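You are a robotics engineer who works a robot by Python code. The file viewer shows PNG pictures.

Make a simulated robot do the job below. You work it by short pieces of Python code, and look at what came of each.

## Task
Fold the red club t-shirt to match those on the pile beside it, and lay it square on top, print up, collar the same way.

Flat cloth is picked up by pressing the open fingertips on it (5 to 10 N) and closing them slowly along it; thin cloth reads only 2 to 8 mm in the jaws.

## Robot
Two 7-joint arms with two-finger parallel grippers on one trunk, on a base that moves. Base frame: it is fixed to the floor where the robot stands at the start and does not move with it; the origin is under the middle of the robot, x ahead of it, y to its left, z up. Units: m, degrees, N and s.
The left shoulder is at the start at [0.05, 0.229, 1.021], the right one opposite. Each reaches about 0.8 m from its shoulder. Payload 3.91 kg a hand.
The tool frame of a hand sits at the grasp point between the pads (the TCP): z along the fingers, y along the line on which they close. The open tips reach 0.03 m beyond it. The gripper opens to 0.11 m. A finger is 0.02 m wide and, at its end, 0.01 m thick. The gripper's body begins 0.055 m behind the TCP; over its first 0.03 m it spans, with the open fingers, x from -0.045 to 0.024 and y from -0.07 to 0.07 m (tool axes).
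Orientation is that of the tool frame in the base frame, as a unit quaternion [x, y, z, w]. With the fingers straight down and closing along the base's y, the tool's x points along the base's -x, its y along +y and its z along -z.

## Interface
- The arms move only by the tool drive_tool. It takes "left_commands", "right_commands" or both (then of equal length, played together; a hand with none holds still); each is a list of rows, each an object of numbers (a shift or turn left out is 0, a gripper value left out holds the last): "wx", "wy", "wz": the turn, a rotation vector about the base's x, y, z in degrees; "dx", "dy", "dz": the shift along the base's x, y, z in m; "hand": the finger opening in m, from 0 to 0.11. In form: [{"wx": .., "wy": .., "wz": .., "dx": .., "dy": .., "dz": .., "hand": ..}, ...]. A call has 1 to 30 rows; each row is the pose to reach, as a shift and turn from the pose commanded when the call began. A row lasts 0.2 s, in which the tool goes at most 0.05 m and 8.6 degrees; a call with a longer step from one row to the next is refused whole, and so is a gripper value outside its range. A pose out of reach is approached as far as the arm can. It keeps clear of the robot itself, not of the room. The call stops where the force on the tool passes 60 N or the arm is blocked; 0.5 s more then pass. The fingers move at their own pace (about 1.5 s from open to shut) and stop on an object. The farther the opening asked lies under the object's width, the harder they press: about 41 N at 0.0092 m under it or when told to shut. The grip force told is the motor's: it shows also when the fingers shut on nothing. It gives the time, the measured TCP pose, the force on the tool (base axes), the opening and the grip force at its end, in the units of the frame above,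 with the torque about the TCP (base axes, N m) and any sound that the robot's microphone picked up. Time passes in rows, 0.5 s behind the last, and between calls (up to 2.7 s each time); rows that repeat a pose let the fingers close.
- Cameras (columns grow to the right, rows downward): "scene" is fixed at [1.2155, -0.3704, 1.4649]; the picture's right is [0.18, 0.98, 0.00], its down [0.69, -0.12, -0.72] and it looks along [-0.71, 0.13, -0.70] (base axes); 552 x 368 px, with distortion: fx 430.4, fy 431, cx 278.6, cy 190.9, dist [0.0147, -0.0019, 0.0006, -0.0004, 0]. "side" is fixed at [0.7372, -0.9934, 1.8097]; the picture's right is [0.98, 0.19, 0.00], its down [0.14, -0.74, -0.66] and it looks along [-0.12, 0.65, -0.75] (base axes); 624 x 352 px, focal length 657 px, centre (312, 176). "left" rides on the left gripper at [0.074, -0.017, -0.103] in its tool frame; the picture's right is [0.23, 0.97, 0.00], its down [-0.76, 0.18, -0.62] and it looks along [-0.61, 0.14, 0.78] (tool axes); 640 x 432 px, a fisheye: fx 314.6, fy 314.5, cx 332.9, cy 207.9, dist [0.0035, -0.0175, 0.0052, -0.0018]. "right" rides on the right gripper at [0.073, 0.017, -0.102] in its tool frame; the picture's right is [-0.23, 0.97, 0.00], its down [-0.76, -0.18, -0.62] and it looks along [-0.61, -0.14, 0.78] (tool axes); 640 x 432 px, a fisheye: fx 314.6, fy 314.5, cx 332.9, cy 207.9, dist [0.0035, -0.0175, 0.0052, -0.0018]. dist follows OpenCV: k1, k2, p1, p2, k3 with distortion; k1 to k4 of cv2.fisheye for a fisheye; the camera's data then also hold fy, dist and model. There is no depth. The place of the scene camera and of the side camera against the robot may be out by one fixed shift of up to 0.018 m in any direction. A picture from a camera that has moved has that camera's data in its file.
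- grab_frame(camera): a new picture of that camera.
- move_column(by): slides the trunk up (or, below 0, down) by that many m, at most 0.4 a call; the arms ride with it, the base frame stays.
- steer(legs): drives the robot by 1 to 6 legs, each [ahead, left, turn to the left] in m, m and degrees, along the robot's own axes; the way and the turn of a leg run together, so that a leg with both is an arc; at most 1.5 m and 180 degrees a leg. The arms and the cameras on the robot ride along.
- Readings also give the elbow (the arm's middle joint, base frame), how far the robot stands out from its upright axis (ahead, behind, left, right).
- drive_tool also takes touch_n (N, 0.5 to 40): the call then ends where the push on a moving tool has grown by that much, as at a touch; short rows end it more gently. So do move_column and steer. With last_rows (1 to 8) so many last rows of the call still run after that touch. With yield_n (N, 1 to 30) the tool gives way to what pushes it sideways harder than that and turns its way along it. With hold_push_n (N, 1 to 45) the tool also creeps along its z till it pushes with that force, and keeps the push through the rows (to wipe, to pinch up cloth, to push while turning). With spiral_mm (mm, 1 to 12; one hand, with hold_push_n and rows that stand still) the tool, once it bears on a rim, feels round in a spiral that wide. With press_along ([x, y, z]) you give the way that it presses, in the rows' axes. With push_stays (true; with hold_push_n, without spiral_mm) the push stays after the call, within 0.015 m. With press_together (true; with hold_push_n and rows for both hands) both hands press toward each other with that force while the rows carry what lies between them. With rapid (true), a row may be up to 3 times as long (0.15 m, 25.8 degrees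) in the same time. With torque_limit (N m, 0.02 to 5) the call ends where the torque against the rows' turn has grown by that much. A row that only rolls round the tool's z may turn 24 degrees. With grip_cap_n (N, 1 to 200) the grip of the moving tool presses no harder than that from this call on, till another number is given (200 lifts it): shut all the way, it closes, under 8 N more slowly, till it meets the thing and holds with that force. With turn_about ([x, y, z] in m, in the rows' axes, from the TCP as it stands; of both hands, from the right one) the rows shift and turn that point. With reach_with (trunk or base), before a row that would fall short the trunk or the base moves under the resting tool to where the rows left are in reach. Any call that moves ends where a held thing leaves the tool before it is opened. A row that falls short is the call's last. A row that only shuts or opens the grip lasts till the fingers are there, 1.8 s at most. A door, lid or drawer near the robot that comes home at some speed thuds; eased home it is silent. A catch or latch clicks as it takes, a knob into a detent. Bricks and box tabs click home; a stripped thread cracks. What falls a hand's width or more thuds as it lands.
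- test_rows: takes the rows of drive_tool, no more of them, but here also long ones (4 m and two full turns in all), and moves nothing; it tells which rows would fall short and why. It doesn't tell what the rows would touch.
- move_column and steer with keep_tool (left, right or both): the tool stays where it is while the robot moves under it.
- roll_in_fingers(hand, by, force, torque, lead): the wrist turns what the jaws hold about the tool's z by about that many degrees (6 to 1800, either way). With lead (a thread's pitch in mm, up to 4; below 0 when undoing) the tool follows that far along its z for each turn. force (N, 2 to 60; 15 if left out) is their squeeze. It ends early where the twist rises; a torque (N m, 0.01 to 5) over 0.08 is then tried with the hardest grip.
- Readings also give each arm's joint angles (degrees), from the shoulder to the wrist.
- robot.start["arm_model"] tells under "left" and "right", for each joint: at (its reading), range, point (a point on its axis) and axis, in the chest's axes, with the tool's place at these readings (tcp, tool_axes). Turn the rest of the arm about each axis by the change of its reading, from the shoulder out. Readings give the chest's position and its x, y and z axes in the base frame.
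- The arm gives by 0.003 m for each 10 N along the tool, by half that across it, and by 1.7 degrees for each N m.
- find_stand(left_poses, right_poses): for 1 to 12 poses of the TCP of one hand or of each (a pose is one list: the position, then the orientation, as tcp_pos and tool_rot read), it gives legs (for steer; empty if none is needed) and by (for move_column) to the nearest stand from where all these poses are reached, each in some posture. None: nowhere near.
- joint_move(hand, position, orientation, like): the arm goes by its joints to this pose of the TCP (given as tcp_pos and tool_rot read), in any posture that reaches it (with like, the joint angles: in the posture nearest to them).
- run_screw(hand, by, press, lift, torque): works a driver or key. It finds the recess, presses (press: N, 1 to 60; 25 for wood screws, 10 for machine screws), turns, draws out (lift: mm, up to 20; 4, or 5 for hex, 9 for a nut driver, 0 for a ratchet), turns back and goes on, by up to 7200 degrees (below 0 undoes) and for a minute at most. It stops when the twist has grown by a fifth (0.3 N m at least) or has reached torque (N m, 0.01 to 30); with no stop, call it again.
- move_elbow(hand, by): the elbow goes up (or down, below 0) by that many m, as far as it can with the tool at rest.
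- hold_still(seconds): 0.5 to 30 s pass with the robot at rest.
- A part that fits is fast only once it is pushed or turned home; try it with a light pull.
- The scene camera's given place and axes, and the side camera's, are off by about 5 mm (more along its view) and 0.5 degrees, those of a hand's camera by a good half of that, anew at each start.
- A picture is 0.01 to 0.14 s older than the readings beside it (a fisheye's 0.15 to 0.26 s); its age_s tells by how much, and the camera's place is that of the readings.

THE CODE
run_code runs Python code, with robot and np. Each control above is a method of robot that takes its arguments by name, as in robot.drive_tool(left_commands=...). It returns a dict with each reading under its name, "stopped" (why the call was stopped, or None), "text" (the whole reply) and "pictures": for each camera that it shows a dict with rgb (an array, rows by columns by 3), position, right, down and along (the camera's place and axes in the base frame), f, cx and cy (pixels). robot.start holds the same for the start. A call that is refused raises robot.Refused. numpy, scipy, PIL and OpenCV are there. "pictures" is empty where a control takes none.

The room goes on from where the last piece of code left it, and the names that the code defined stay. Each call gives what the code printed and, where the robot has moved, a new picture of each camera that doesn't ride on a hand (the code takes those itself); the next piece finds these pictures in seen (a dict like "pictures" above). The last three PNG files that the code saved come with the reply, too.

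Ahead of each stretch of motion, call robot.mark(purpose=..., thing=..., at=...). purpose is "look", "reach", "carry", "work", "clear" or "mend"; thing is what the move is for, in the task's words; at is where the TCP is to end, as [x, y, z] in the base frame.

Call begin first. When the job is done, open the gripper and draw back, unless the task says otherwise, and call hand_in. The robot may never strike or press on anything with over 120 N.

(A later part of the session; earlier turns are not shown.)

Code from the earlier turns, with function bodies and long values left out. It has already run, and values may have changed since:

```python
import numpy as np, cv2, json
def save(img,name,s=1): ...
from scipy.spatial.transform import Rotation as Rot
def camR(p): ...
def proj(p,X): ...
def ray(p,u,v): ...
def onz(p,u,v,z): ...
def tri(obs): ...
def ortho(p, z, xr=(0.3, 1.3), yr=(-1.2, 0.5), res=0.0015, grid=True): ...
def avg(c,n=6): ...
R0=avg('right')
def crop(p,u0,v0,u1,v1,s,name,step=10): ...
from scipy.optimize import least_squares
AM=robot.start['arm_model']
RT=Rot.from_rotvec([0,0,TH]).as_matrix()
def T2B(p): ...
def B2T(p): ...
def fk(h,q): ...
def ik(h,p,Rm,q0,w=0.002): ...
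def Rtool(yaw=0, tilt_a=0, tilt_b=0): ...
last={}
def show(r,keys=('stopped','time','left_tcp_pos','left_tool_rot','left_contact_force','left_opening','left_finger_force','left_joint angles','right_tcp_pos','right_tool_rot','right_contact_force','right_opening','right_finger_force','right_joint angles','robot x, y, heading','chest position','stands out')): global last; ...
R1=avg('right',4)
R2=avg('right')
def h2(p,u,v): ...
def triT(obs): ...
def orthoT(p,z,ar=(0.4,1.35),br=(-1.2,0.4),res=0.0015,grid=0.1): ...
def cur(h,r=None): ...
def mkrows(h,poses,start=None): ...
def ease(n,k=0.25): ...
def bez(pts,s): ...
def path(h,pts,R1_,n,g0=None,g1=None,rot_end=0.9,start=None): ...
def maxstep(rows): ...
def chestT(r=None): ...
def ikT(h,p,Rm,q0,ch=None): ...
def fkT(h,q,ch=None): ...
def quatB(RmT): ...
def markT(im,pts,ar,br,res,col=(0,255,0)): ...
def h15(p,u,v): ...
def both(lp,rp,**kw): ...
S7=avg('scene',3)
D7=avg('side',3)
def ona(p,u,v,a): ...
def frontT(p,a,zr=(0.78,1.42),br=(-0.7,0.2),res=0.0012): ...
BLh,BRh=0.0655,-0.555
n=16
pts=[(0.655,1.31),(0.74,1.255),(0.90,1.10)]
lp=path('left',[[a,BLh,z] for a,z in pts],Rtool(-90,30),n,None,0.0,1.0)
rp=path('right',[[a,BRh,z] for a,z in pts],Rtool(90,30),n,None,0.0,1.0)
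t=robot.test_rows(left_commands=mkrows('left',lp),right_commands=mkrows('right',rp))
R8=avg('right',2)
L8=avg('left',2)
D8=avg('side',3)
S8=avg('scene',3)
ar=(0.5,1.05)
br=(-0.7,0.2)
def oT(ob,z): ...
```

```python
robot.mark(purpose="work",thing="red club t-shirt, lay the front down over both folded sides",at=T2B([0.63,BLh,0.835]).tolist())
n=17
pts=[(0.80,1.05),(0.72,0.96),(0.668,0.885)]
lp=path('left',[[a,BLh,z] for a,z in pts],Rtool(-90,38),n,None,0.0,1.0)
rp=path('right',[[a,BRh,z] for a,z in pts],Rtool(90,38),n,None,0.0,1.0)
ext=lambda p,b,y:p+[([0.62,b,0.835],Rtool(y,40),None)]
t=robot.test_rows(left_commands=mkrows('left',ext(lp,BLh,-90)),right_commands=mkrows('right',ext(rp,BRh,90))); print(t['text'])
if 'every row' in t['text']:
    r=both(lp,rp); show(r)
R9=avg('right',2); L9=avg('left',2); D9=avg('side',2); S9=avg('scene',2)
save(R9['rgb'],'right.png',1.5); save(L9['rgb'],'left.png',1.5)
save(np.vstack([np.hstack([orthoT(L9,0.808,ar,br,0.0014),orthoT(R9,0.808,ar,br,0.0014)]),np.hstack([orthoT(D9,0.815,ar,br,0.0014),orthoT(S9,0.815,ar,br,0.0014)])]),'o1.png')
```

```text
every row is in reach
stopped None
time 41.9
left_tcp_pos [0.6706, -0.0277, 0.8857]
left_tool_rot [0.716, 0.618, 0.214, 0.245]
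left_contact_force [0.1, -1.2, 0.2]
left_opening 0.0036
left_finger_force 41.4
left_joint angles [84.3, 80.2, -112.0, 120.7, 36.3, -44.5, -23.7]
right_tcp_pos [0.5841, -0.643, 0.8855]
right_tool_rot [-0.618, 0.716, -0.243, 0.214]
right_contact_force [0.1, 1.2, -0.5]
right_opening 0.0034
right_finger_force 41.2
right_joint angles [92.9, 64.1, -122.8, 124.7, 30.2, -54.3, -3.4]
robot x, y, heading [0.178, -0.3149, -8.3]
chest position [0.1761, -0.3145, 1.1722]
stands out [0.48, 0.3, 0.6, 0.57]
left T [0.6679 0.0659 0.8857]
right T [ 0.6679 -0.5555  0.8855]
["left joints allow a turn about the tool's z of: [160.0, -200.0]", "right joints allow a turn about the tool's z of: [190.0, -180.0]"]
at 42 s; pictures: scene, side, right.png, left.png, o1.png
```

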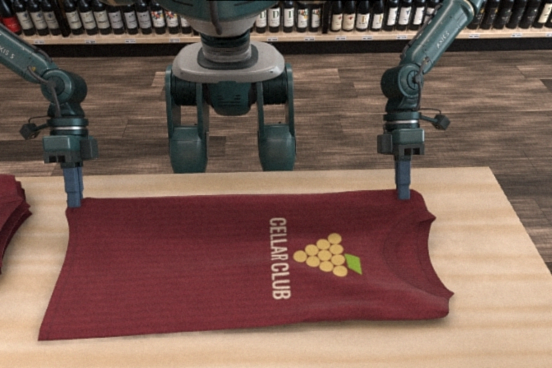

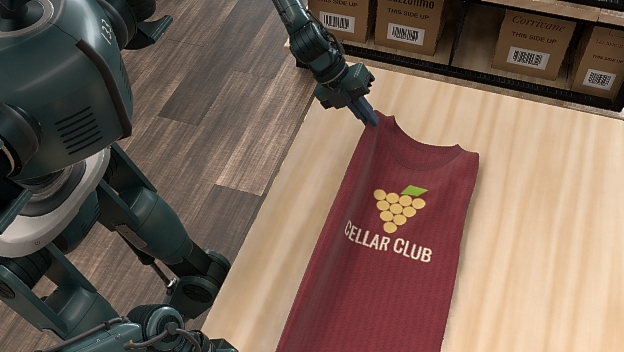

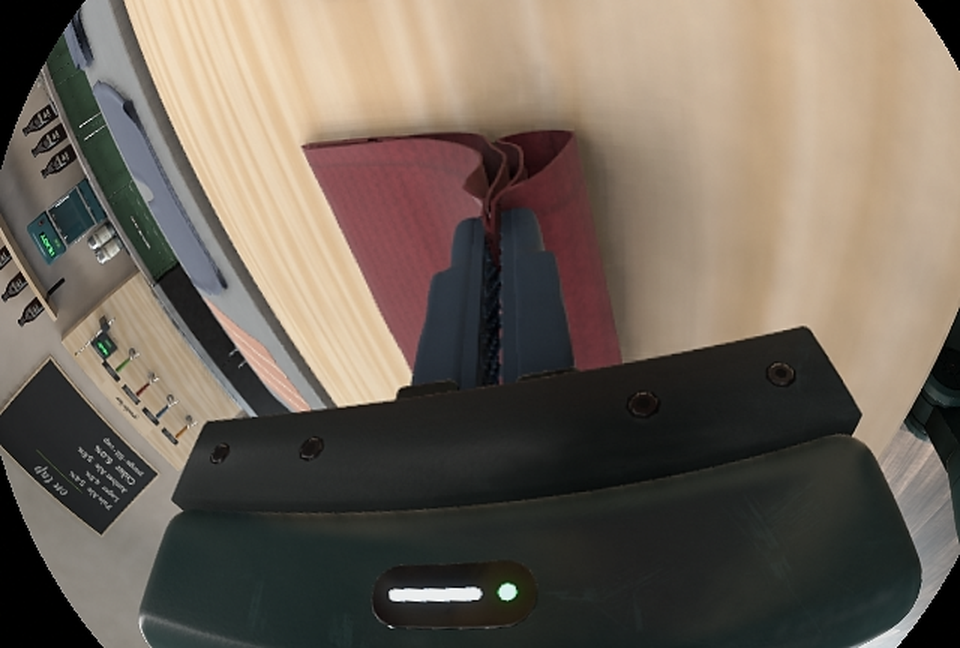

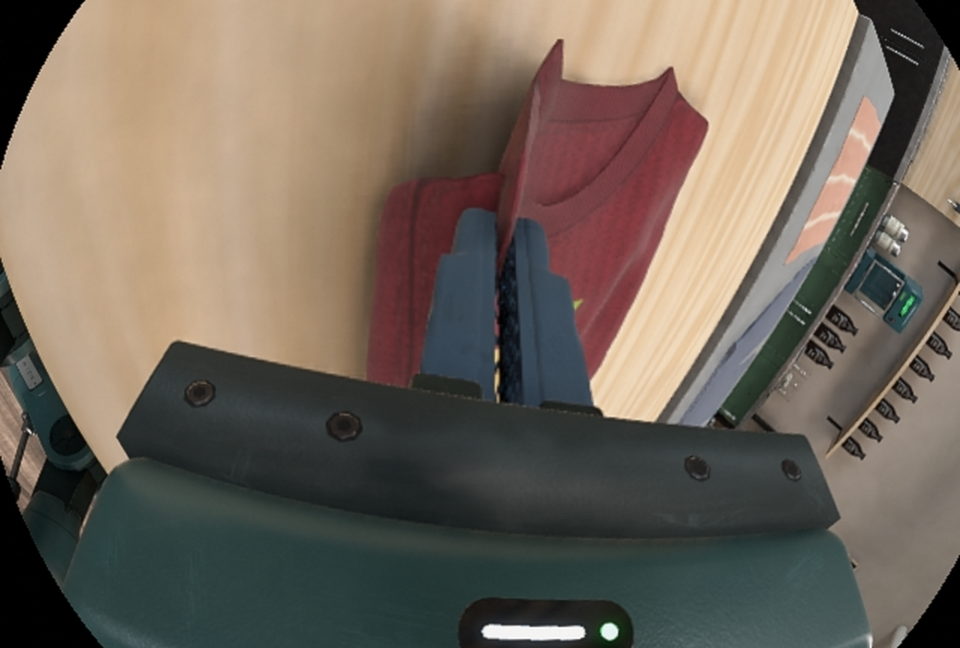

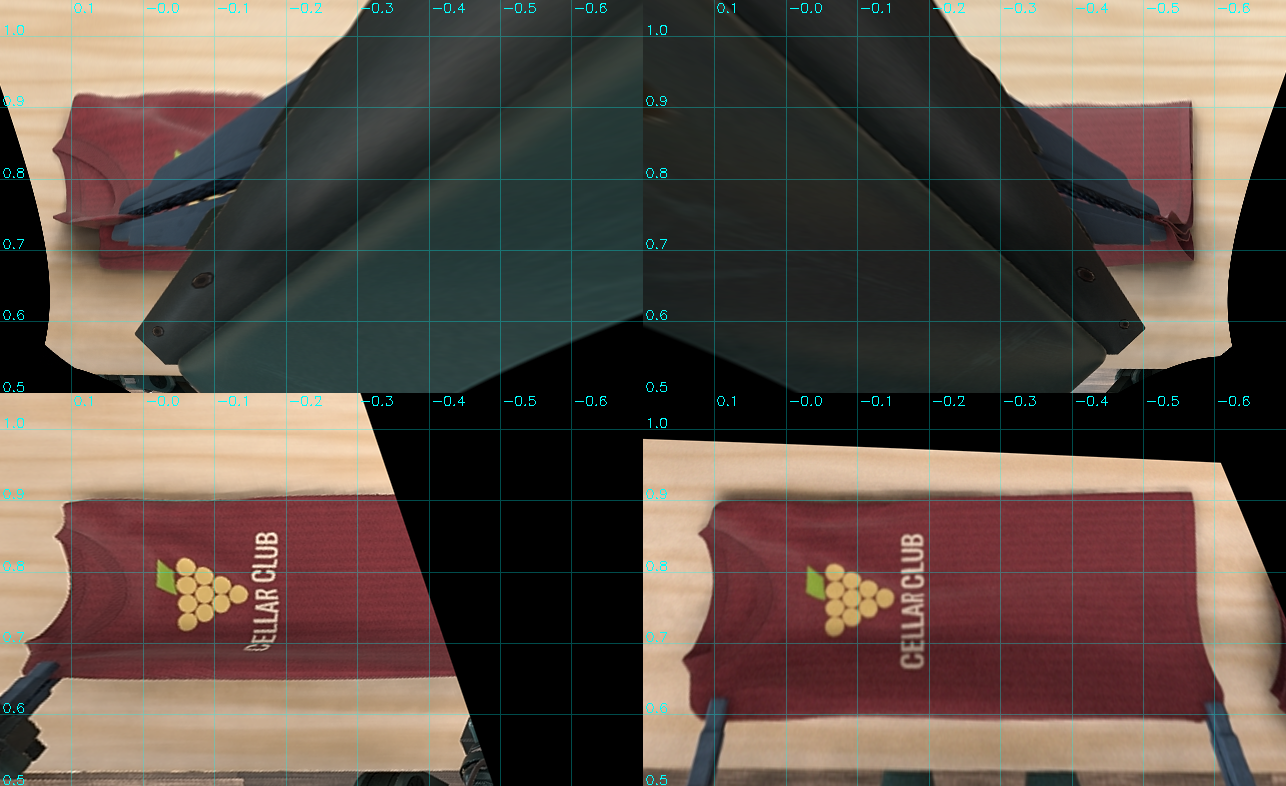

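```python
n=6
pts=[(0.648,0.865),(0.638,0.842)]
lp=path('left',[[a,BLh-0.002,z] for a,z in pts],Rtool(-90,42),n,None,0.0,1.0)
rp=path('right',[[a,BRh+0.002,z] for a,z in pts],Rtool(90,42),n,None,0.0,1.0)
r=both(lp,rp); show(r)
R9=avg('right',2); L9=avg('left',2); D9=avg('side',2); S9=avg('scene',2)
save(R9['rgb'],'right.png',1.5); save(L9['rgb'],'left.png',1.5)
save(np.vstack([np.hstack([orthoT(L9,0.808,ar,br,0.0014),orthoT(R9,0.808,ar,br,0.0014)]),np.hstack([orthoT(D9,0.815,ar,br,0.0014),orthoT(S9,0.815,ar,br,0.0014)])]),'o1.png')
```

```text
stopped None
time 43.6
left_tcp_pos [0.641, -0.0257, 0.8418]
left_tool_rot [0.703, 0.613, 0.234, 0.273]
left_contact_force [0.2, -0.9, 0.4]
left_opening 0.0036
left_finger_force 41.2
left_joint angles [74.0, 80.9, -114.0, 122.1, 12.4, -40.7, -5.2]
right_tcp_pos [0.5544, -0.6363, 0.8418]
right_tool_rot [-0.611, 0.704, -0.273, 0.237]
right_contact_force [0.3, 0.8, -0.2]
right_opening 0.0034
right_finger_force 40.6
right_joint angles [81.3, 64.3, -123.5, 126.4, 9.4, -56.5, 8.5]
robot x, y, heading [0.178, -0.3149, -8.3]
chest position [0.176, -0.3145, 1.1722]
stands out [0.45, 0.3, 0.6, 0.57]
left T [0.6383 0.0638 0.8418]
right T [ 0.6376 -0.553   0.8418]
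["left joints allow a turn about the tool's z of: [170.0, -180.0]", "right joints allow a turn about the tool's z of: [270.0, -190.0]"]
at 44 s; pictures: scene, side, right.png, left.png, o1.png
```

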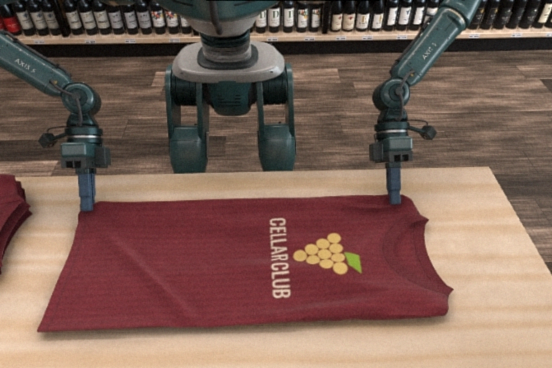

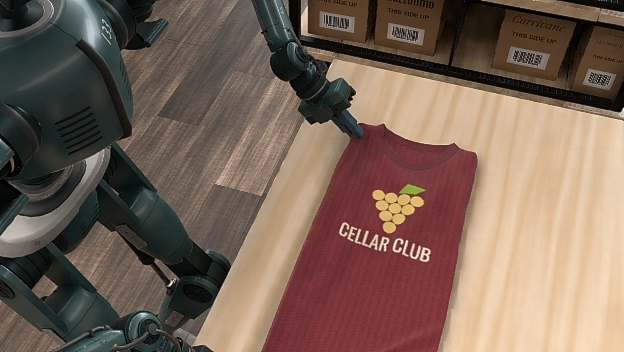

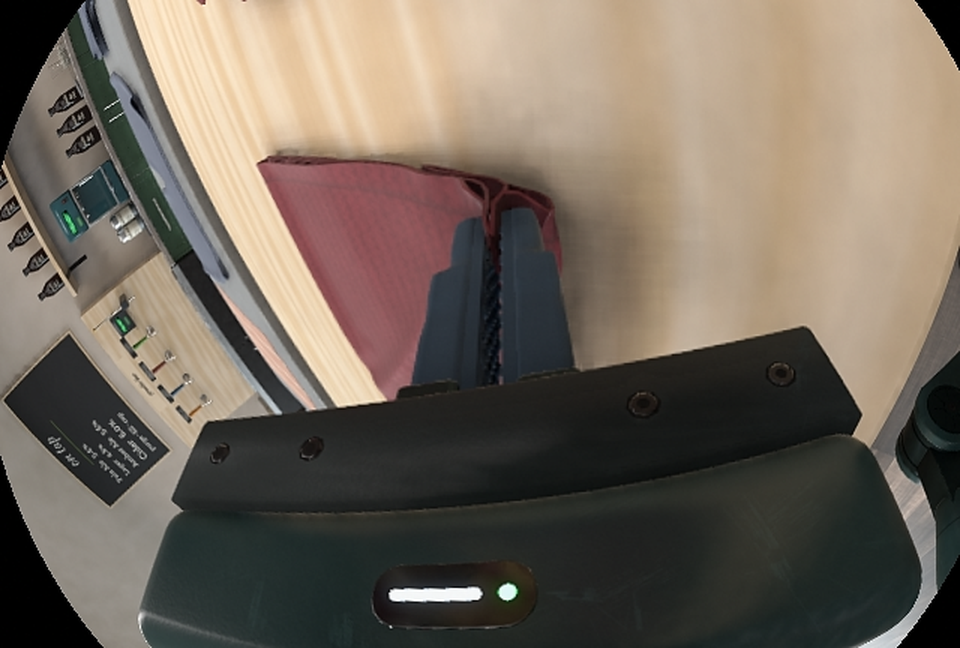

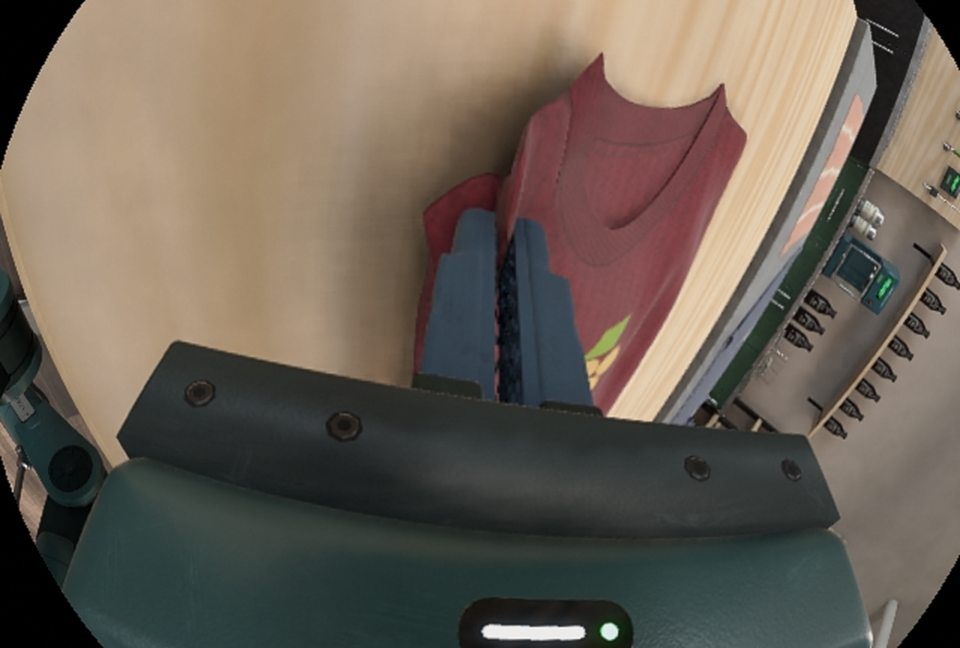

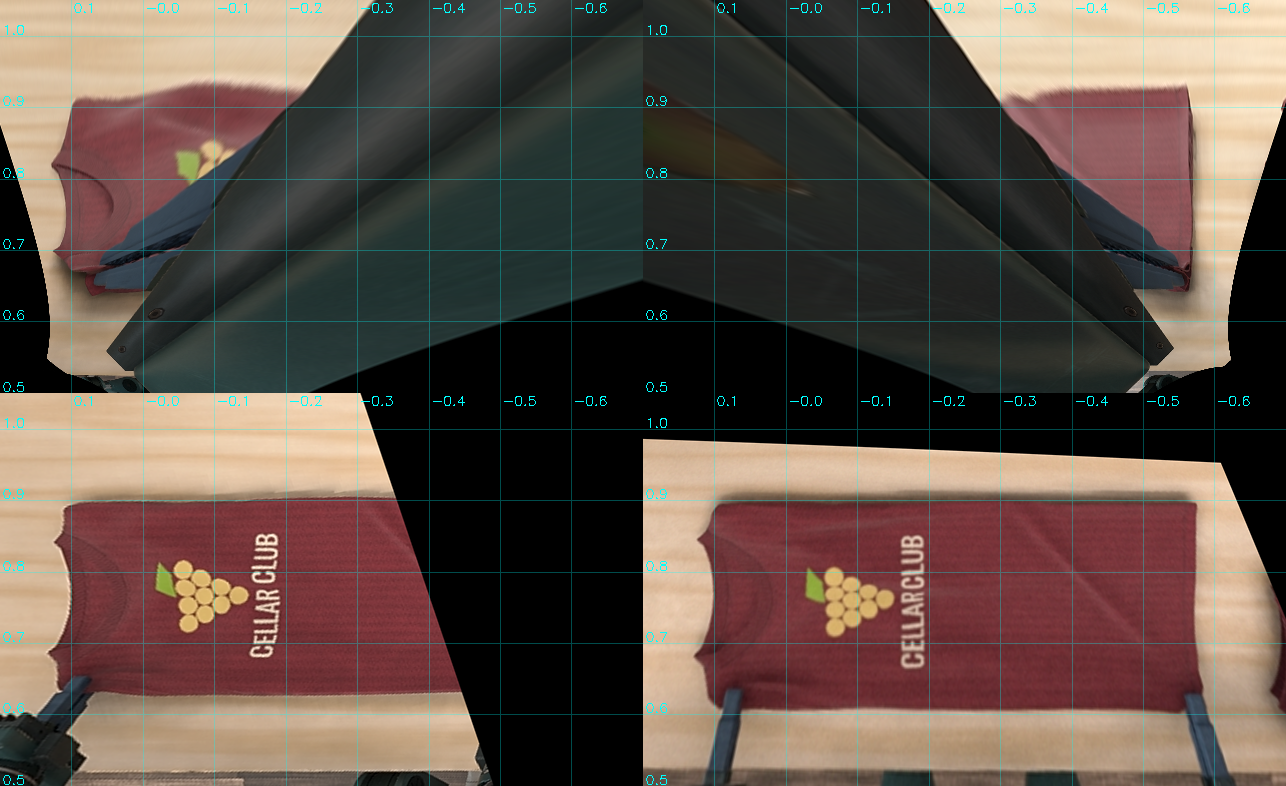

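```python
print('leg foot',triT([h2(R0,255,226),h2(R1,287,202),h2(R2,403,134)]))
print('table corner',triT([h2(R1,39,381),h2(R2,133,301)]))
print('box',triT([h2(R1,51,666),h2(R2,151,707)]))
print('box foot?',oT(h2(R2,182,398),0.0),oT(h2(R2,30,622),0.8))
def stand(a,b,hd,z): return np.array([a,b,z]),Rot.from_rotvec([0,0,np.radians(hd)]).as_matrix()
rg=np.array(AM['left']['range'])
def evalst(ch,seq,verbose=False):
    worst=0; out={}
    for h in ('left','right'):
        q=np.array([100,35,-100,80,100,-75,20.]); out[h]=[]
        for p,Rm in seq[h]:
            q,e,er=ikT(h,p,Rm,q,ch); pts=fkT(h,q,ch)[2]
            d=np.linalg.norm(pts[5]-pts[1]); mg=np.minimum(q-rg[:,0],rg[:,1]-q)
            out[h].append((round(d,3),round(e,3),round(mg.min())))
            if verbose: print(h,np.round(p,3),q.round(0),round(d,3),round(e,3),'elbow',pts[3].round(2),'wrist',pts[5].round(2))
    return out
def seqpile(ta0=15,ta1=0):
    return {h:[([a,-0.67,1.25],Rtool(0,ta0,20)),([a,-0.86,1.07],Rtool(0,(ta0+ta1)/2,30)),([a,-1.02,0.90],Rtool(0,ta1,40))] for h,a in (('left',0.603),('right',0.825))}
for st in [(0.29,-0.85,0,1.17),(0.27,-0.90,0,1.17),(0.27,-0.90,15,1.17),(0.27,-0.90,-15,1.17),(0.25,-0.93,0,1.17)]:
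    print(st,evalst(stand(*st),seqpile()))
evalst(stand(0.28,-0.88,0,1.17),seqpile(),True)
seqg={h:[([a,-0.233,0.95],Rtool(0)),([a,-0.233,0.835],Rtool(0)),([a2,-0.233,1.25],Rtool(0,15,10))] for h,a,a2 in (('left',0.655,0.603),('right',0.877,0.825))}
for st in [(0.29,-0.15,0,1.17),(0.28,-0.12,0,1.17),(0.29,-0.2,0,1.17)]: print(st,evalst(stand(*st),seqg))
_=evalst(stand(0.28,-0.13,0,1.17),seqg,True)
```

```text
leg foot (array([ 0.5711, -1.2249,  0.0077]), [array([-0.1, -0.1]), array([ 0. , -0.3]), array([0.1, 0.4])])
table corner (array([ 0.5271, -1.2863,  0.7872]), [array([0.3, 0.1]), array([-0.4, -0.1])])
box (array([ 1.1145, -1.7781,  1.0133]), [array([0.7, 1.7]), array([-1.1, -2. ])])
box foot? [ 1.0112 -2.3806  0.    ] [ 1.1903 -2.9813  0.8   ]
(0.29, -0.85, 0, 1.17) {'left': [(np.float64(0.349), np.float64(0.0), 4), (np.float64(0.414), np.float64(0.0), 16), (np.float64(0.511), np.float64(0.054), 3)], 'right': [(np.float64(0.6), np.float64(0.006), 3), (np.float64(0.481), np.float64(0.0), 49), (np.float64(0.505), np.float64(0.0), 42)]}
(0.27, -0.9, 0, 1.17) {'left': [(np.float64(0.35), np.float64(0.0), 3), (np.float64(0.388), np.float64(0.0), 19), (np.float64(0.518), np.float64(0.028), 3)], 'right': [(np.float64(0.596), np.float64(0.032), 3), (np.float64(0.515), np.float64(0.0), 39), (np.float64(0.52), np.float64(0.0), 44)]}
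(0.27, -0.9, 15, 1.17) {'left': [(np.float64(0.394), np.float64(0.0), 9), (np.float64(0.435), np.float64(0.0), 12), (np.float64(0.488), np.float64(0.072), 3)], 'right': [(np.float64(0.603), np.float64(0.0), 11), (np.float64(0.454), np.float64(0.0), 51), (np.float64(0.466), np.float64(0.0), 43)]}
(0.27, -0.9, -15, 1.17) {'left': [(np.float64(0.307), np.float64(0.029), 3), (np.float64(0.336), np.float64(0.0), 23), (np.float64(0.519), np.float64(0.0), 3)], 'right': [(np.float64(0.569), np.float64(0.08), 3), (np.float64(0.574), np.float64(0.0), 13), (np.float64(0.58), np.float64(0.0), 31)]}
(0.25, -0.93, 0, 1.17) {'left': [(np.float64(0.359), np.float64(0.0), 3), (np.float64(0.381), np.float64(0.0), 18), (np.float64(0.526), np.float64(0.014), 3)], 'right': [(np.float64(0.595), np.float64(0.052), 3), (np.float64(0.544), np.float64(0.0), 31), (np.float64(0.54), np.float64(0.0), 44)]}
left [ 0.603 -0.67   1.25 ] [ 146.   44.  -99.  118.  119. -112.   67.] 0.347 0.0 elbow [ 0.46 -0.45  1.37] wrist [ 0.55 -0.73  1.42]
left [ 0.603 -0.86   1.07 ] [ 126.   -1. -107.  107.  117.  -97.   94.] 0.397 0.0 elbow [ 0.59 -0.68  1.35] wrist [ 0.58 -0.95  1.23]
left [ 0.603 -1.02   0.9  ] [  77.  -20.  -98.   73.   82. -112.   95.] 0.514 0.038 elbow [ 0.61 -0.78  1.11] wrist [ 0.6  -1.07  1.07]
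right [ 0.825 -0.67   1.25 ] [119. -20. -90.  32. 112. -77.  58.] 0.598 0.021 elbow [ 0.58 -0.98  1.31] wrist [ 0.75 -0.76  1.41]
right [ 0.825 -0.86   1.07 ] [101.  20. -95.  78. 111. -61.  57.] 0.499 0.0 elbow [ 0.62 -1.2   1.23] wrist [ 0.8  -0.95  1.23]
right [ 0.825 -1.02   0.9  ] [ 77.  40. -91.  74. 121. -59.  20.] 0.511 0.0 elbow [ 0.57 -1.29  1.11] wrist [ 0.83 -1.14  1.05]
(0.29, -0.15, 0, 1.17) {'left': [(np.float64(0.444), np.float64(0.0), 23), (np.float64(0.467), np.float64(0.0), 19), (np.float64(0.482), np.float64(0.0), 7)], 'right': [(np.float64(0.557), np.float64(0.0), 34), (np.float64(0.575), np.float64(0.0), 30), (np.float64(0.521), np.float64(0.0), 22)]}
(0.28, -0.12, 0, 1.17) {'left': [(np.float64(0.473), np.float64(0.0), 17), (np.float64(0.494), np.float64(0.0), 14), (np.float64(0.508), np.float64(0.0), 7)], 'right': [(np.float64(0.56), np.float64(0.0), 34), (np.float64(0.578), np.float64(0.0), 33), (np.float64(0.523), np.float64(0.0), 22)]}
(0.29, -0.2, 0, 1.17) {'left': [(np.float64(0.411), np.float64(0.0), 32), (np.float64(0.435), np.float64(0.0), 28), (np.float64(0.447), np.float64(0.0), 8)], 'right': [(np.float64(0.572), np.float64(0.0), 26), (np.float64(0.59), np.float64(0.0), 21), (np.float64(0.534), np.float64(0.0), 23)]}
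left [ 0.655 -0.233  0.95 ] [  99.   -4. -105.   88.  100.  -75.   90.] 0.466 0.0 elbow [0.63 0.06 1.21] wrist [ 0.66 -0.23  1.14]
left [ 0.655 -0.233  0.835] [  87.   -7. -114.   82.   91.  -66.   90.] 0.487 0.0 elbow [0.63 0.04 1.15] wrist [ 0.66 -0.23  1.03]
left [ 0.603 -0.233  1.25 ] [ 133.   -9.  -82.   78.  116. -108.   88.] 0.501 0.0 elbow [0.55 0.03 1.38] wrist [ 0.55 -0.26  1.43]
right [ 0.877 -0.233  0.95 ] [  93.   13. -104.   54.  101.  -81.   40.] 0.562 0.0 elbow [ 0.64 -0.41  1.18] wrist [ 0.88 -0.23  1.14]
right [ 0.877 -0.233  0.835] [  82.    8. -107.   44.   97.  -71.   36.] 0.58 0.0 elbow [ 0.64 -0.39  1.12] wrist [ 0.88 -0.23  1.03]
right [ 0.825 -0.233  1.25 ] [121.  24. -91.  69. 108. -93.  50.] 0.525 0.0 elbow [ 0.58 -0.46  1.32] wrist [ 0.78 -0.26  1.43]
at 44 s; pictures: none, as the robot has not moved
```

```python
def ikm(h,p,Rm,q0,ch):
    c,C=ch; pp=C.T@(np.asarray(p)-c); RR=C.T@Rm; mid=rg.mean(1); hw=(rg[:,1]-rg[:,0])/2
    def f(q):
        P_,R2,_=fk(h,q); mg=np.minimum(q-rg[:,0],rg[:,1]-q)
        return np.r_[(P_-pp)*200,Rot.from_matrix(R2@RR.T).as_rotvec()*40,np.maximum(0,25-mg)*0.02,(q-q0)*0.0005]
    s=least_squares(f,np.clip(q0,rg[:,0]+1,rg[:,1]-1),bounds=(rg[:,0],rg[:,1]),max_nfev=40); e=f(s.x)
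    return s.x,np.linalg.norm(e[:3])/200
def ev2(ch,seq,verbose=False):
    res=[]
    for h in ('left','right'):
        q=np.array([115,15,-100,80,105,-85,60.])
        for p,Rm in seq[h]:
            q,e=ikm(h,p,Rm,q,ch); pts=fkT(h,q,ch)[2]; mg=np.minimum(q-rg[:,0],rg[:,1]-q); mg[3]-=20
            res.append(int(mg.min()-e*1000))
            if verbose: print(h,np.round(p,3),q.round(0),round(e,3),'elbow',pts[3].round(2),'wrist',pts[5].round(2))
    return res
def seqp(tb0,ta0,tb1,ta1):
    return {h:[([a,-0.68,1.235],Rtool(0,ta0,tb0)),([a,-1.015,0.90],Rtool(0,ta1,tb1))] for h,a in (('left',0.603),('right',0.825))}
for st in [(0.28,-0.90,0,1.17),(0.28,-0.94,0,1.17),(0.28,-0.94,0,1.25),(0.28,-0.94,10,1.17),(0.28,-0.90,-10,1.17),(0.25,-0.94,0,1.17),(0.25,-0.97,10,1.17),(0.28,-0.97,10,1.17)]:
    print(st,ev2(stand(*st),seqp(35,20,35,0)),ev2(stand(*st),seqp(40,25,30,10)))
```

```text
(0.28, -0.9, 0, 1.17) [-1, -8, 5, 47] [-4, 0, 11, 38]
(0.28, -0.94, 0, 1.17) [-3, 0, -10, 48] [-7, 2, 0, 39]
(0.28, -0.94, 0, 1.25) [-14, 0, 0, 43] [-17, 3, 5, 46]
(0.28, -0.94, 10, 1.17) [2, -16, 13, 37] [-1, -6, 18, 28]
(0.28, -0.9, -10, 1.17) [-7, 3, -22, 38] [-10, 5, -11, 45]
(0.25, -0.94, 0, 1.17) [0, 0, -20, 41] [-3, 3, -10, 46]
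(0.25, -0.97, 10, 1.17) [6, -3, -11, 47] [2, 0, 5, 37]
(0.28, -0.97, 10, 1.17) [1, -1, 3, 38] [-2, 0, 10, 29]
at 44 s; pictures: none, as the robot has not moved
```

```python
def ikt(h,p,ch,ta_r,tb_r,q0):
    c,C=ch; pp=C.T@(np.asarray(p)-c)
    def f(x):
        q=x[:7]; P_,R2,_=fk(h,q); mg=np.minimum(q-rg[:,0],rg[:,1]-q); mg[3]-=15
        return np.r_[(P_-pp)*200,Rot.from_matrix(R2@(C.T@Rtool(0,x[7],x[8])).T).as_rotvec()*40,np.maximum(0,25-mg)*0.02,(x[7])*0.002]
    lo=np.r_[rg[:,0],ta_r[0],tb_r[0]]; hi=np.r_[rg[:,1],ta_r[1],tb_r[1]]
    s=least_squares(f,np.r_[q0,np.mean(ta_r),np.mean(tb_r)],bounds=(lo,hi),max_nfev=30); q=s.x[:7]
    mg=np.minimum(q-rg[:,0],rg[:,1]-q); mg[3]-=15
    return s.x,int(mg.min()-np.linalg.norm(f(s.x)[:3])*5)
def ev3(st,far):
    ch=stand(*st); out=[]
    for h in ('left','right'):
        a=0.825 if h==far else 0.603; q=np.array([115,15,-100,80,105,-85,60.])
        x,m=ikt(h,[a,-0.68,1.235],ch,(0,20),(0,40),q); out.append((m,int(x[7]),int(x[8])))
        x,m=ikt(h,[a,-1.015,0.90],ch,(-1,10),(28,40),x[:7]); out.append((m,int(x[7]),int(x[8])))
    return out
import time; t0=time.time()
for far,sts in (('right',[(0.28,-0.92,0,1.17),(0.28,-0.95,0,1.17),(0.26,-0.95,0,1.25),(0.28,-0.95,0,1.25),(0.27,-0.97,5,1.22)]),('left',[(0.28,-0.92,0,1.17),(0.28,-0.92,-15,1.17),(0.28,-0.88,-25,1.17),(0.28,-0.92,-25,1.17),(0.28,-0.88,-15,1.17),(0.28,-0.85,-35,1.17),(0.28,-0.95,-15,1.25)])):
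    for st in sts: print(far,st,ev3(st,far))
print(time.time()-t0)
```

```text
right (0.28, -0.92, 0, 1.17) [(10, 0, 0), (1, 0, 28), (3, 19, 39), (51, 0, 30)]
right (0.28, -0.95, 0, 1.17) [(8, 2, 0), (7, 0, 28), (-8, 19, 39), (49, 0, 28)]
right (0.26, -0.95, 0, 1.25) [(9, 0, 0), (6, 0, 28), (-5, 19, 39), (41, 0, 28)]
right (0.28, -0.95, 0, 1.25) [(6, 0, 0), (6, 0, 28), (1, 19, 39), (47, 0, 29)]
right (0.27, -0.97, 5, 1.22) [(16, 0, 0), (5, 2, 28), (0, 19, 39), (48, 0, 28)]
left (0.28, -0.92, 0, 1.17) [(24, 17, 9), (-18, 9, 28), (17, 6, 39), (0, 0, 38)]
left (0.28, -0.92, -15, 1.17) [(20, 19, 0), (15, 9, 28), (4, 17, 39), (13, 0, 37)]
left (0.28, -0.88, -25, 1.17) [(10, 19, 0), (22, 9, 28), (4, 19, 39), (21, 0, 34)]
left (0.28, -0.92, -25, 1.17) [(6, 19, 0), (24, 7, 28), (-9, 19, 39), (21, 0, 33)]
left (0.28, -0.88, -15, 1.17) [(23, 19, 0), (5, 9, 28), (11, 16, 39), (13, 0, 37)]
left (0.28, -0.85, -35, 1.17) [(0, 19, 0), (23, 9, 28), (2, 19, 39), (30, 0, 28)]
left (0.28, -0.95, -15, 1.25) [(24, 17, 0), (20, 9, 28), (-8, 10, 39), (21, 0, 32)]
3.209901809692383
at 44 s; pictures: none, as the robot has not moved
```

```python
def onb(p,u,v,b):
    d=B2T(ray(p,u,v)); o=B2T(p['position']); return (o+d*(b-o[1])/d[1]).round(3)
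crop(D9,0,40,260,330,4,'c1.png')
print('chest front',onb(D9,132,125,-0.287),'plate',onb(D9,106,190,-0.287))
for uv in [(120,160),(150,200),(175,240),(195,255),(230,275)]: print(uv,onb(D9,*uv,-0.287+0.12),onb(D9,*uv,-0.287+0.16))
seqg={h:[([a,-0.233,0.95],Rtool(0)),([a,-0.233,0.835],Rtool(0)),([a2,-0.20,1.25],Rtool(0,15,10))] for h,a,a2 in (('right',0.655,0.603),('left',0.877,0.825))}
for st in [(0.27,-0.29,-18,1.17),(0.27,-0.22,-18,1.17),(0.25,-0.22,-18,1.17),(0.27,-0.29,-10,1.17),(0.27,-0.29,0,1.17)]: print(st,ev2(stand(*st),seqg))
ev2(stand(0.27,-0.25,-15,1.17),seqg,True)
for st in [(0.27,-0.90,-18,1.17),(0.26,-0.90,-18,1.17),(0.27,-0.88,-18,1.17),(0.27,-0.90,-15,1.17),(0.27,-0.88,-20,1.22)]: print(st,ev3(st,'left'))
```

```text
chest front [ 0.375 -0.287  1.102] plate [ 0.278 -0.287  0.909]
(120, 160) [ 0.222 -0.167  0.845] [ 0.186 -0.127  0.791]
(150, 200) [ 0.266 -0.167  0.736] [ 0.233 -0.127  0.676]
(175, 240) [ 0.302 -0.167  0.608] [ 0.271 -0.127  0.541]
(195, 255) [ 0.346 -0.167  0.569] [ 0.317 -0.127  0.5  ]
(230, 275) [ 0.428 -0.167  0.527] [ 0.403 -0.127  0.455]
(0.27, -0.29, -18, 1.17) [35, 37, 19, 7, 7, 12]
(0.27, -0.22, -18, 1.17) [34, 35, 20, 20, 19, 24]
(0.25, -0.22, -18, 1.17) [35, 27, 19, 18, 17, 23]
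(0.27, -0.29, -10, 1.17) [34, 32, 22, 17, 16, 19]
(0.27, -0.29, 0, 1.17) [20, 6, 20, 27, 24, 24]
left [ 0.877 -0.233  0.95 ] [  94.   25. -104.   65.   99.  -81.   54.] 0.0 elbow [ 0.69 -0.01  1.19] wrist [ 0.88 -0.23  1.14]
left [ 0.877 -0.233  0.835] [  83.   21. -107.   57.   95.  -70.   51.] 0.0 elbow [ 0.68 -0.03  1.13] wrist [ 0.88 -0.23  1.03]
left [ 0.825 -0.2    1.25 ] [ 141.   22. -124.   74.  119.  -94.   52.] 0.0 elbow [0.59 0.   1.39] wrist [ 0.78 -0.23  1.43]
right [ 0.655 -0.233  0.95 ] [ 85.  -5. -90.  87.  85. -90.  77.] 0.0 elbow [ 0.57 -0.52  1.14] wrist [ 0.66 -0.23  1.14]
right [ 0.655 -0.233  0.835] [ 66.  -5. -90.  81.  66. -88.  71.] 0.0 elbow [ 0.54 -0.51  1.04] wrist [ 0.66 -0.23  1.03]
right [ 0.603 -0.2    1.25 ] [134.  -0. -84.  88. 121. -83.  80.] 0.0 elbow [ 0.48 -0.52  1.39] wrist [ 0.55 -0.23  1.43]
(0.27, -0.9, -18, 1.17) [(19, 19, 0), (15, 9, 28), (5, 19, 39), (17, 0, 35)]
(0.26, -0.9, -18, 1.17) [(20, 19, 0), (14, 9, 28), (4, 19, 39), (20, 0, 35)]
(0.27, -0.88, -18, 1.17) [(21, 19, 0), (10, 9, 28), (9, 19, 39), (18, 0, 37)]
(0.27, -0.9, -15, 1.17) [(23, 19, 0), (9, 9, 28), (7, 17, 39), (15, 0, 36)]
(0.27, -0.88, -20, 1.22) [(23, 19, 0), (11, 9, 28), (6, 15, 39), (23, 0, 31)]
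at 44 s; pictures: c1.png
```

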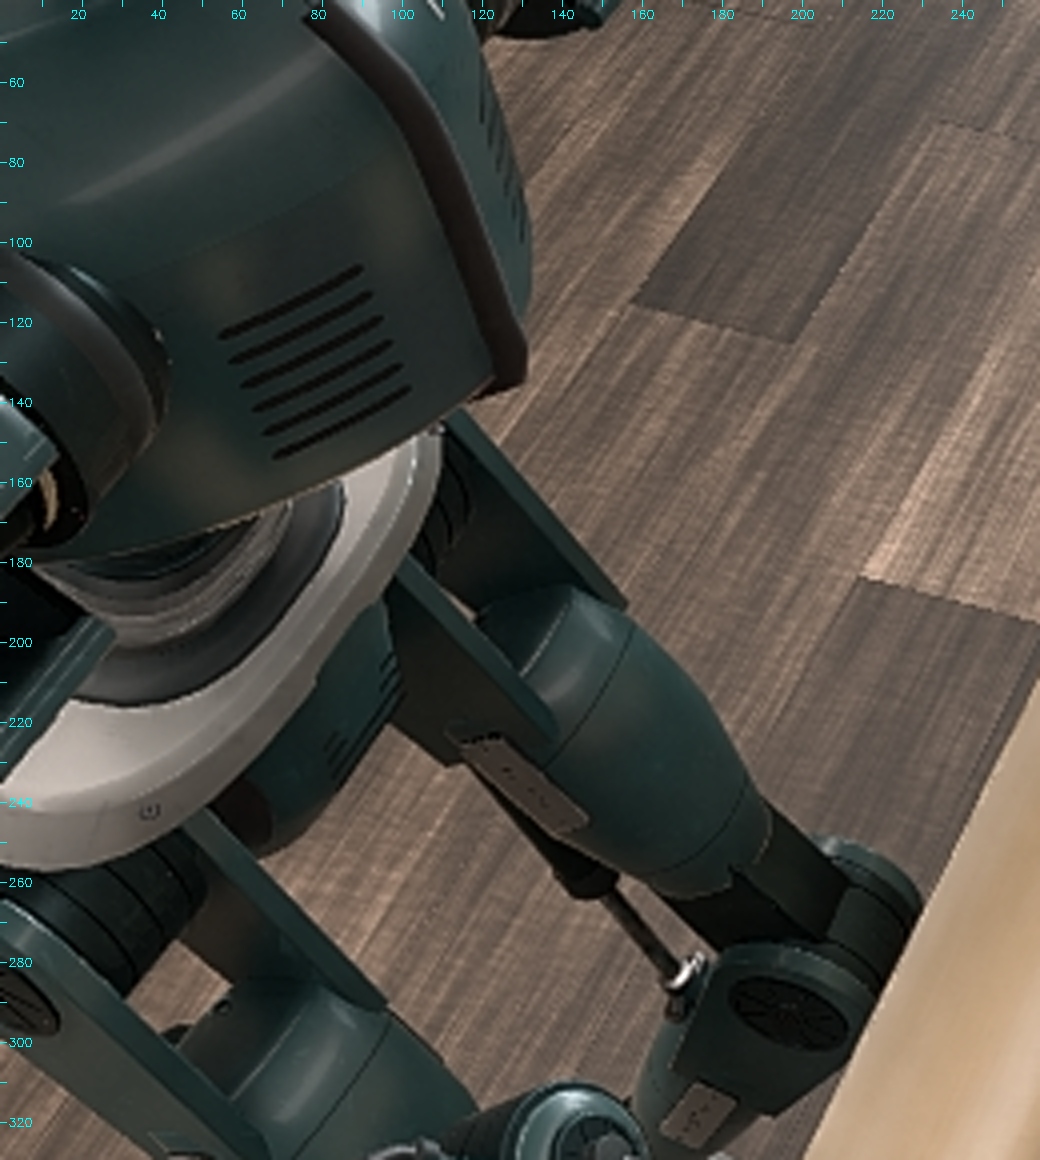

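```python
robot.mark(purpose="clear",thing="red club t-shirt, near fold",at=T2B([0.60,0.05,0.92]).tolist())
def relpath(h,yaw,db):
    p0,_=cur(h); nrm=np.array([0.743,0,0.669]); bk=np.array([-0.669,0,0.743]); out=[]
    for g,sn,sb in [(0.012,0.002,0),(0.022,0.005,0),(0.028,0.008,0.002),(0.028,0.008,0.008),(0.028,0.006,0.018),(0.03,0.004,0.032),(0.036,0.003,0.048),(0.044,0.008,0.064),(0.05,0.016,0.075)]:
        out.append((p0+nrm*sn+bk*sb+[0,db,0],Rtool(yaw,42),g))
    return out
r=both(relpath('left',-90,-0.002),relpath('right',90,0.002)); show(r)
R10=avg('right',2); L10=avg('left',2); D10=avg('side',3); S10=avg('scene',3)
save(R10['rgb'],'right.png',1.5); save(L10['rgb'],'left.png',1.5)
save(np.vstack([np.hstack([orthoT(L10,0.808,ar,br,0.0014),orthoT(R10,0.808,ar,br,0.0014)]),np.hstack([orthoT(D10,0.815,ar,br,0.0014),orthoT(S10,0.815,ar,br,0.0014)])]),'o1.png')
```

```text
stopped None
time 46.0
left_tcp_pos [0.6025, -0.0227, 0.9083]
left_tool_rot [0.705, 0.613, 0.236, 0.268]
left_contact_force [0.1, 0.1, 0.3]
left_opening 0.0498
left_finger_force 0.1
left_joint angles [78.2, 93.1, -108.8, 136.0, 24.6, -46.7, -18.5]
right_tcp_pos [0.5164, -0.6291, 0.9083]
right_tool_rot [-0.615, 0.702, -0.27, 0.236]
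right_contact_force [0.0, -0.1, -0.4]
right_opening 0.0498
right_finger_force 0.0
right_joint angles [88.4, 74.3, -121.3, 140.9, 17.9, -62.7, -0.4]
robot x, y, heading [0.178, -0.3149, -8.3]
chest position [0.1761, -0.3145, 1.1721]
stands out [0.43, 0.3, 0.6, 0.59]
left T [0.5998 0.0614 0.9083]
right T [ 0.5989 -0.5511  0.9083]
["left joints allow a turn about the tool's z of: [150.0, -190.0]", "right joints allow a turn about the tool's z of: [180.0, -180.0]"]
at 46 s; pictures: scene, side, right.png, left.png, o1.png
```

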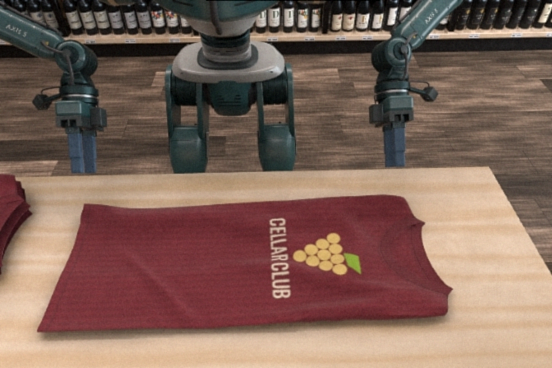

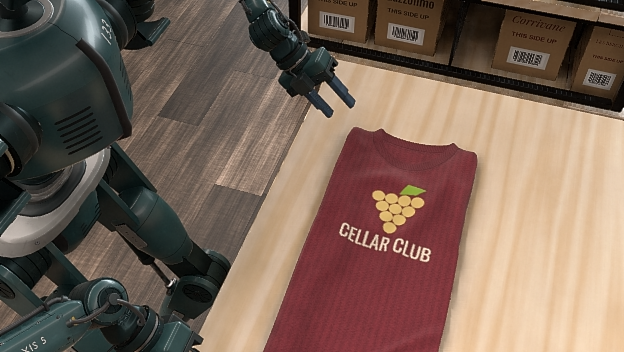

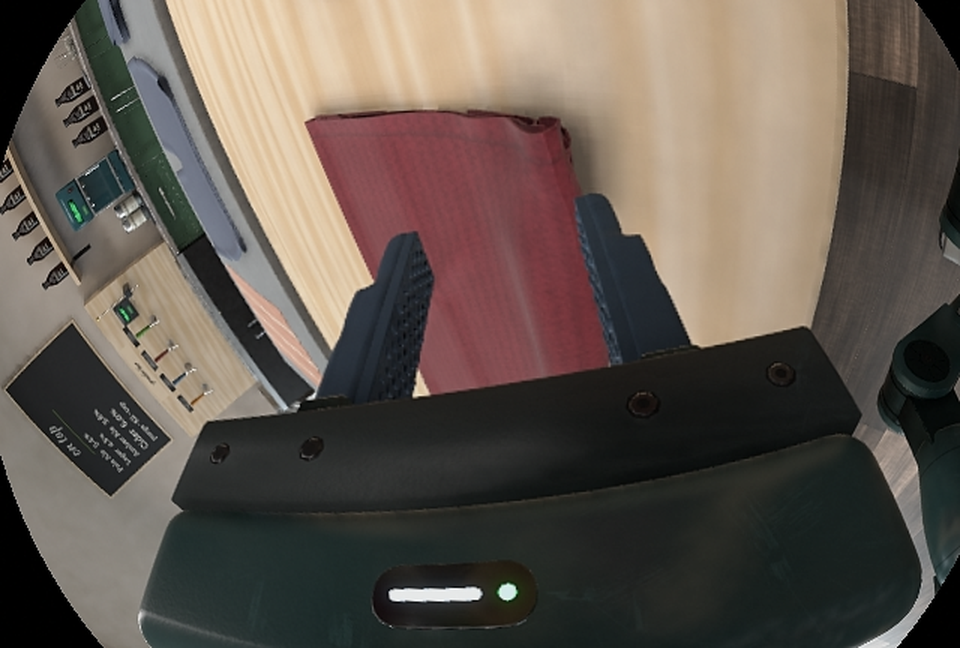

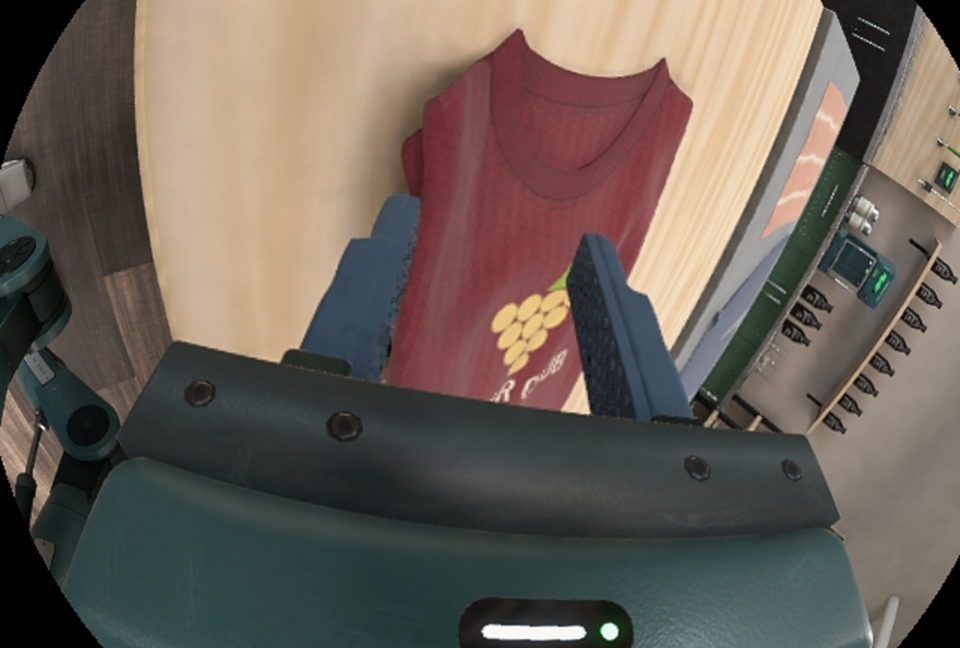

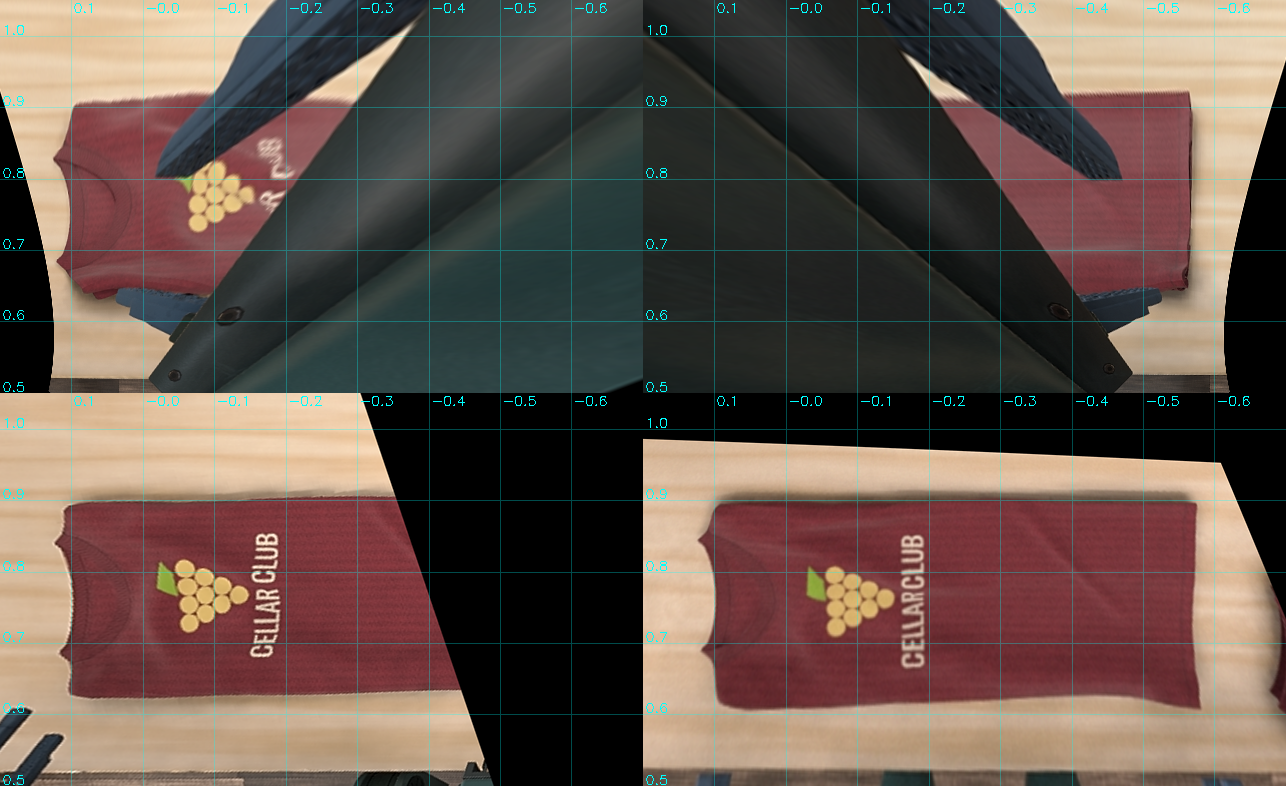

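```python
def baseT(r=None):
    x,y,hd=(r or last)['robot x, y, heading']; p=B2T([x,y,0]); return p[0],p[1],hd+8.0
def leg_to(a,b,hd):
    a0,b0,h0=baseT(); th=np.radians(hd-h0); mid=np.radians(h0)+th/2
    d=np.array([a-a0,b-b0]); k=1 if abs(th)<1e-6 else (th/2)/np.sin(th/2)
    return [float(k*(np.cos(mid)*d[0]+np.sin(mid)*d[1])),float(k*(-np.sin(mid)*d[0]+np.cos(mid)*d[1])),float(hd-h0)]
BM=-0.235; AFAR=0.880; ANEAR=0.657
print(ev2(stand(0.27,-0.26,-12,1.17),seqg))
robot.mark(purpose="reach",thing="red club t-shirt, both edges at the half-way line",at=T2B([AFAR,BM,0.84]).tolist())
lg=leg_to(0.27,-0.26,-12); print(lg)
r=robot.steer(legs=[lg]); show(r); print(baseT())
n=19
lp=path('left',[[0.78,-0.08,1.02],[AFAR,BM,1.0],[AFAR,BM,0.875]],Rtool(0),n,0.05,0.066)
rp=path('right',[[0.61,-0.48,1.02],[ANEAR,BM,1.0],[ANEAR,BM,0.875]],Rtool(0),n,0.05,0.066)
lr,rr=mkrows('left',lp),mkrows('right',rp); print(maxstep(lr),maxstep(rr))
t=robot.test_rows(left_commands=lr,right_commands=rr); print(t['text'])
if 'every row' in t['text'] and max(maxstep(lr)[1],maxstep(rr)[1])<8.5:
    r=both(lp,rp); show(r)
R11=avg('right',2); L11=avg('left',2)
save(R11['rgb'],'right.png',1.5); save(L11['rgb'],'left.png',1.5)
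```

```text
[34, 31, 21, 20, 19, 23]
[0.046801462255626446, 0.03230954998296511, -11.7]
stopped None
time 47.4
left_tcp_pos [0.7081, -0.0974, 0.9081]
left_tool_rot [0.765, 0.536, 0.207, 0.29]
left_contact_force [0.2, 0.0, 0.3]
left_opening 0.0498
left_finger_force 0.1
left_joint angles [78.2, 93.0, -108.8, 136.0, 24.6, -46.7, -18.4]
right_tcp_pos [0.4988, -0.6732, 0.9083]
right_tool_rot [-0.538, 0.763, -0.292, 0.206]
right_contact_force [0.1, 0.0, -0.2]
right_opening 0.0498
right_finger_force 0.0
right_joint angles [88.4, 74.3, -121.2, 140.8, 18.0, -62.7, -0.4]
robot x, y, heading [0.2335, -0.2928, -20.2]
chest position [0.2303, -0.295, 1.1722]
stands out [0.43, 0.3, 0.6, 0.59]
left T [0.7148 0.0021 0.9081]
right T [ 0.5876 -0.5972  0.9083]
[]
(np.float64(0.27197747801226385), np.float64(-0.2574535714533565), -12.2)
(np.float64(0.0251), np.float64(8.15)) (np.float64(0.0299), np.float64(6.59))
every row is in reach
stopped None
time 51.6
left_tcp_pos [0.8387, -0.3551, 0.8752]
left_tool_rot [0.07, 0.998, 0.001, -0.001]
left_contact_force [-0.1, 0.3, 0.7]
left_opening 0.065
left_finger_force 0.2
left_joint angles [77.2, 19.8, -86.3, 56.1, 80.3, -82.8, 48.8]
right_tcp_pos [0.6177, -0.3242, 0.8744]
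right_tool_rot [0.069, 0.998, -0.002, 0.002]
right_contact_force [0.1, 0.0, 0.0]
right_opening 0.0647
right_finger_force 0.1
right_joint angles [74.4, -3.3, -93.0, 84.6, 74.3, -86.7, 76.4]
robot x, y, heading [0.2338, -0.2927, -20.2]
chest position [0.2304, -0.2946, 1.1717]
stands out [0.64, 0.3, 0.38, 0.3]
left T [ 0.88   -0.2349  0.8752]
right T [ 0.6568 -0.2351  0.8744]
["left joints allow a turn about the tool's z of: [220.0, -120.0]", "right joints allow a turn about the tool's z of: [100.0, -250.0]"]
at 52 s; pictures: scene, side, right.png, left.png
```

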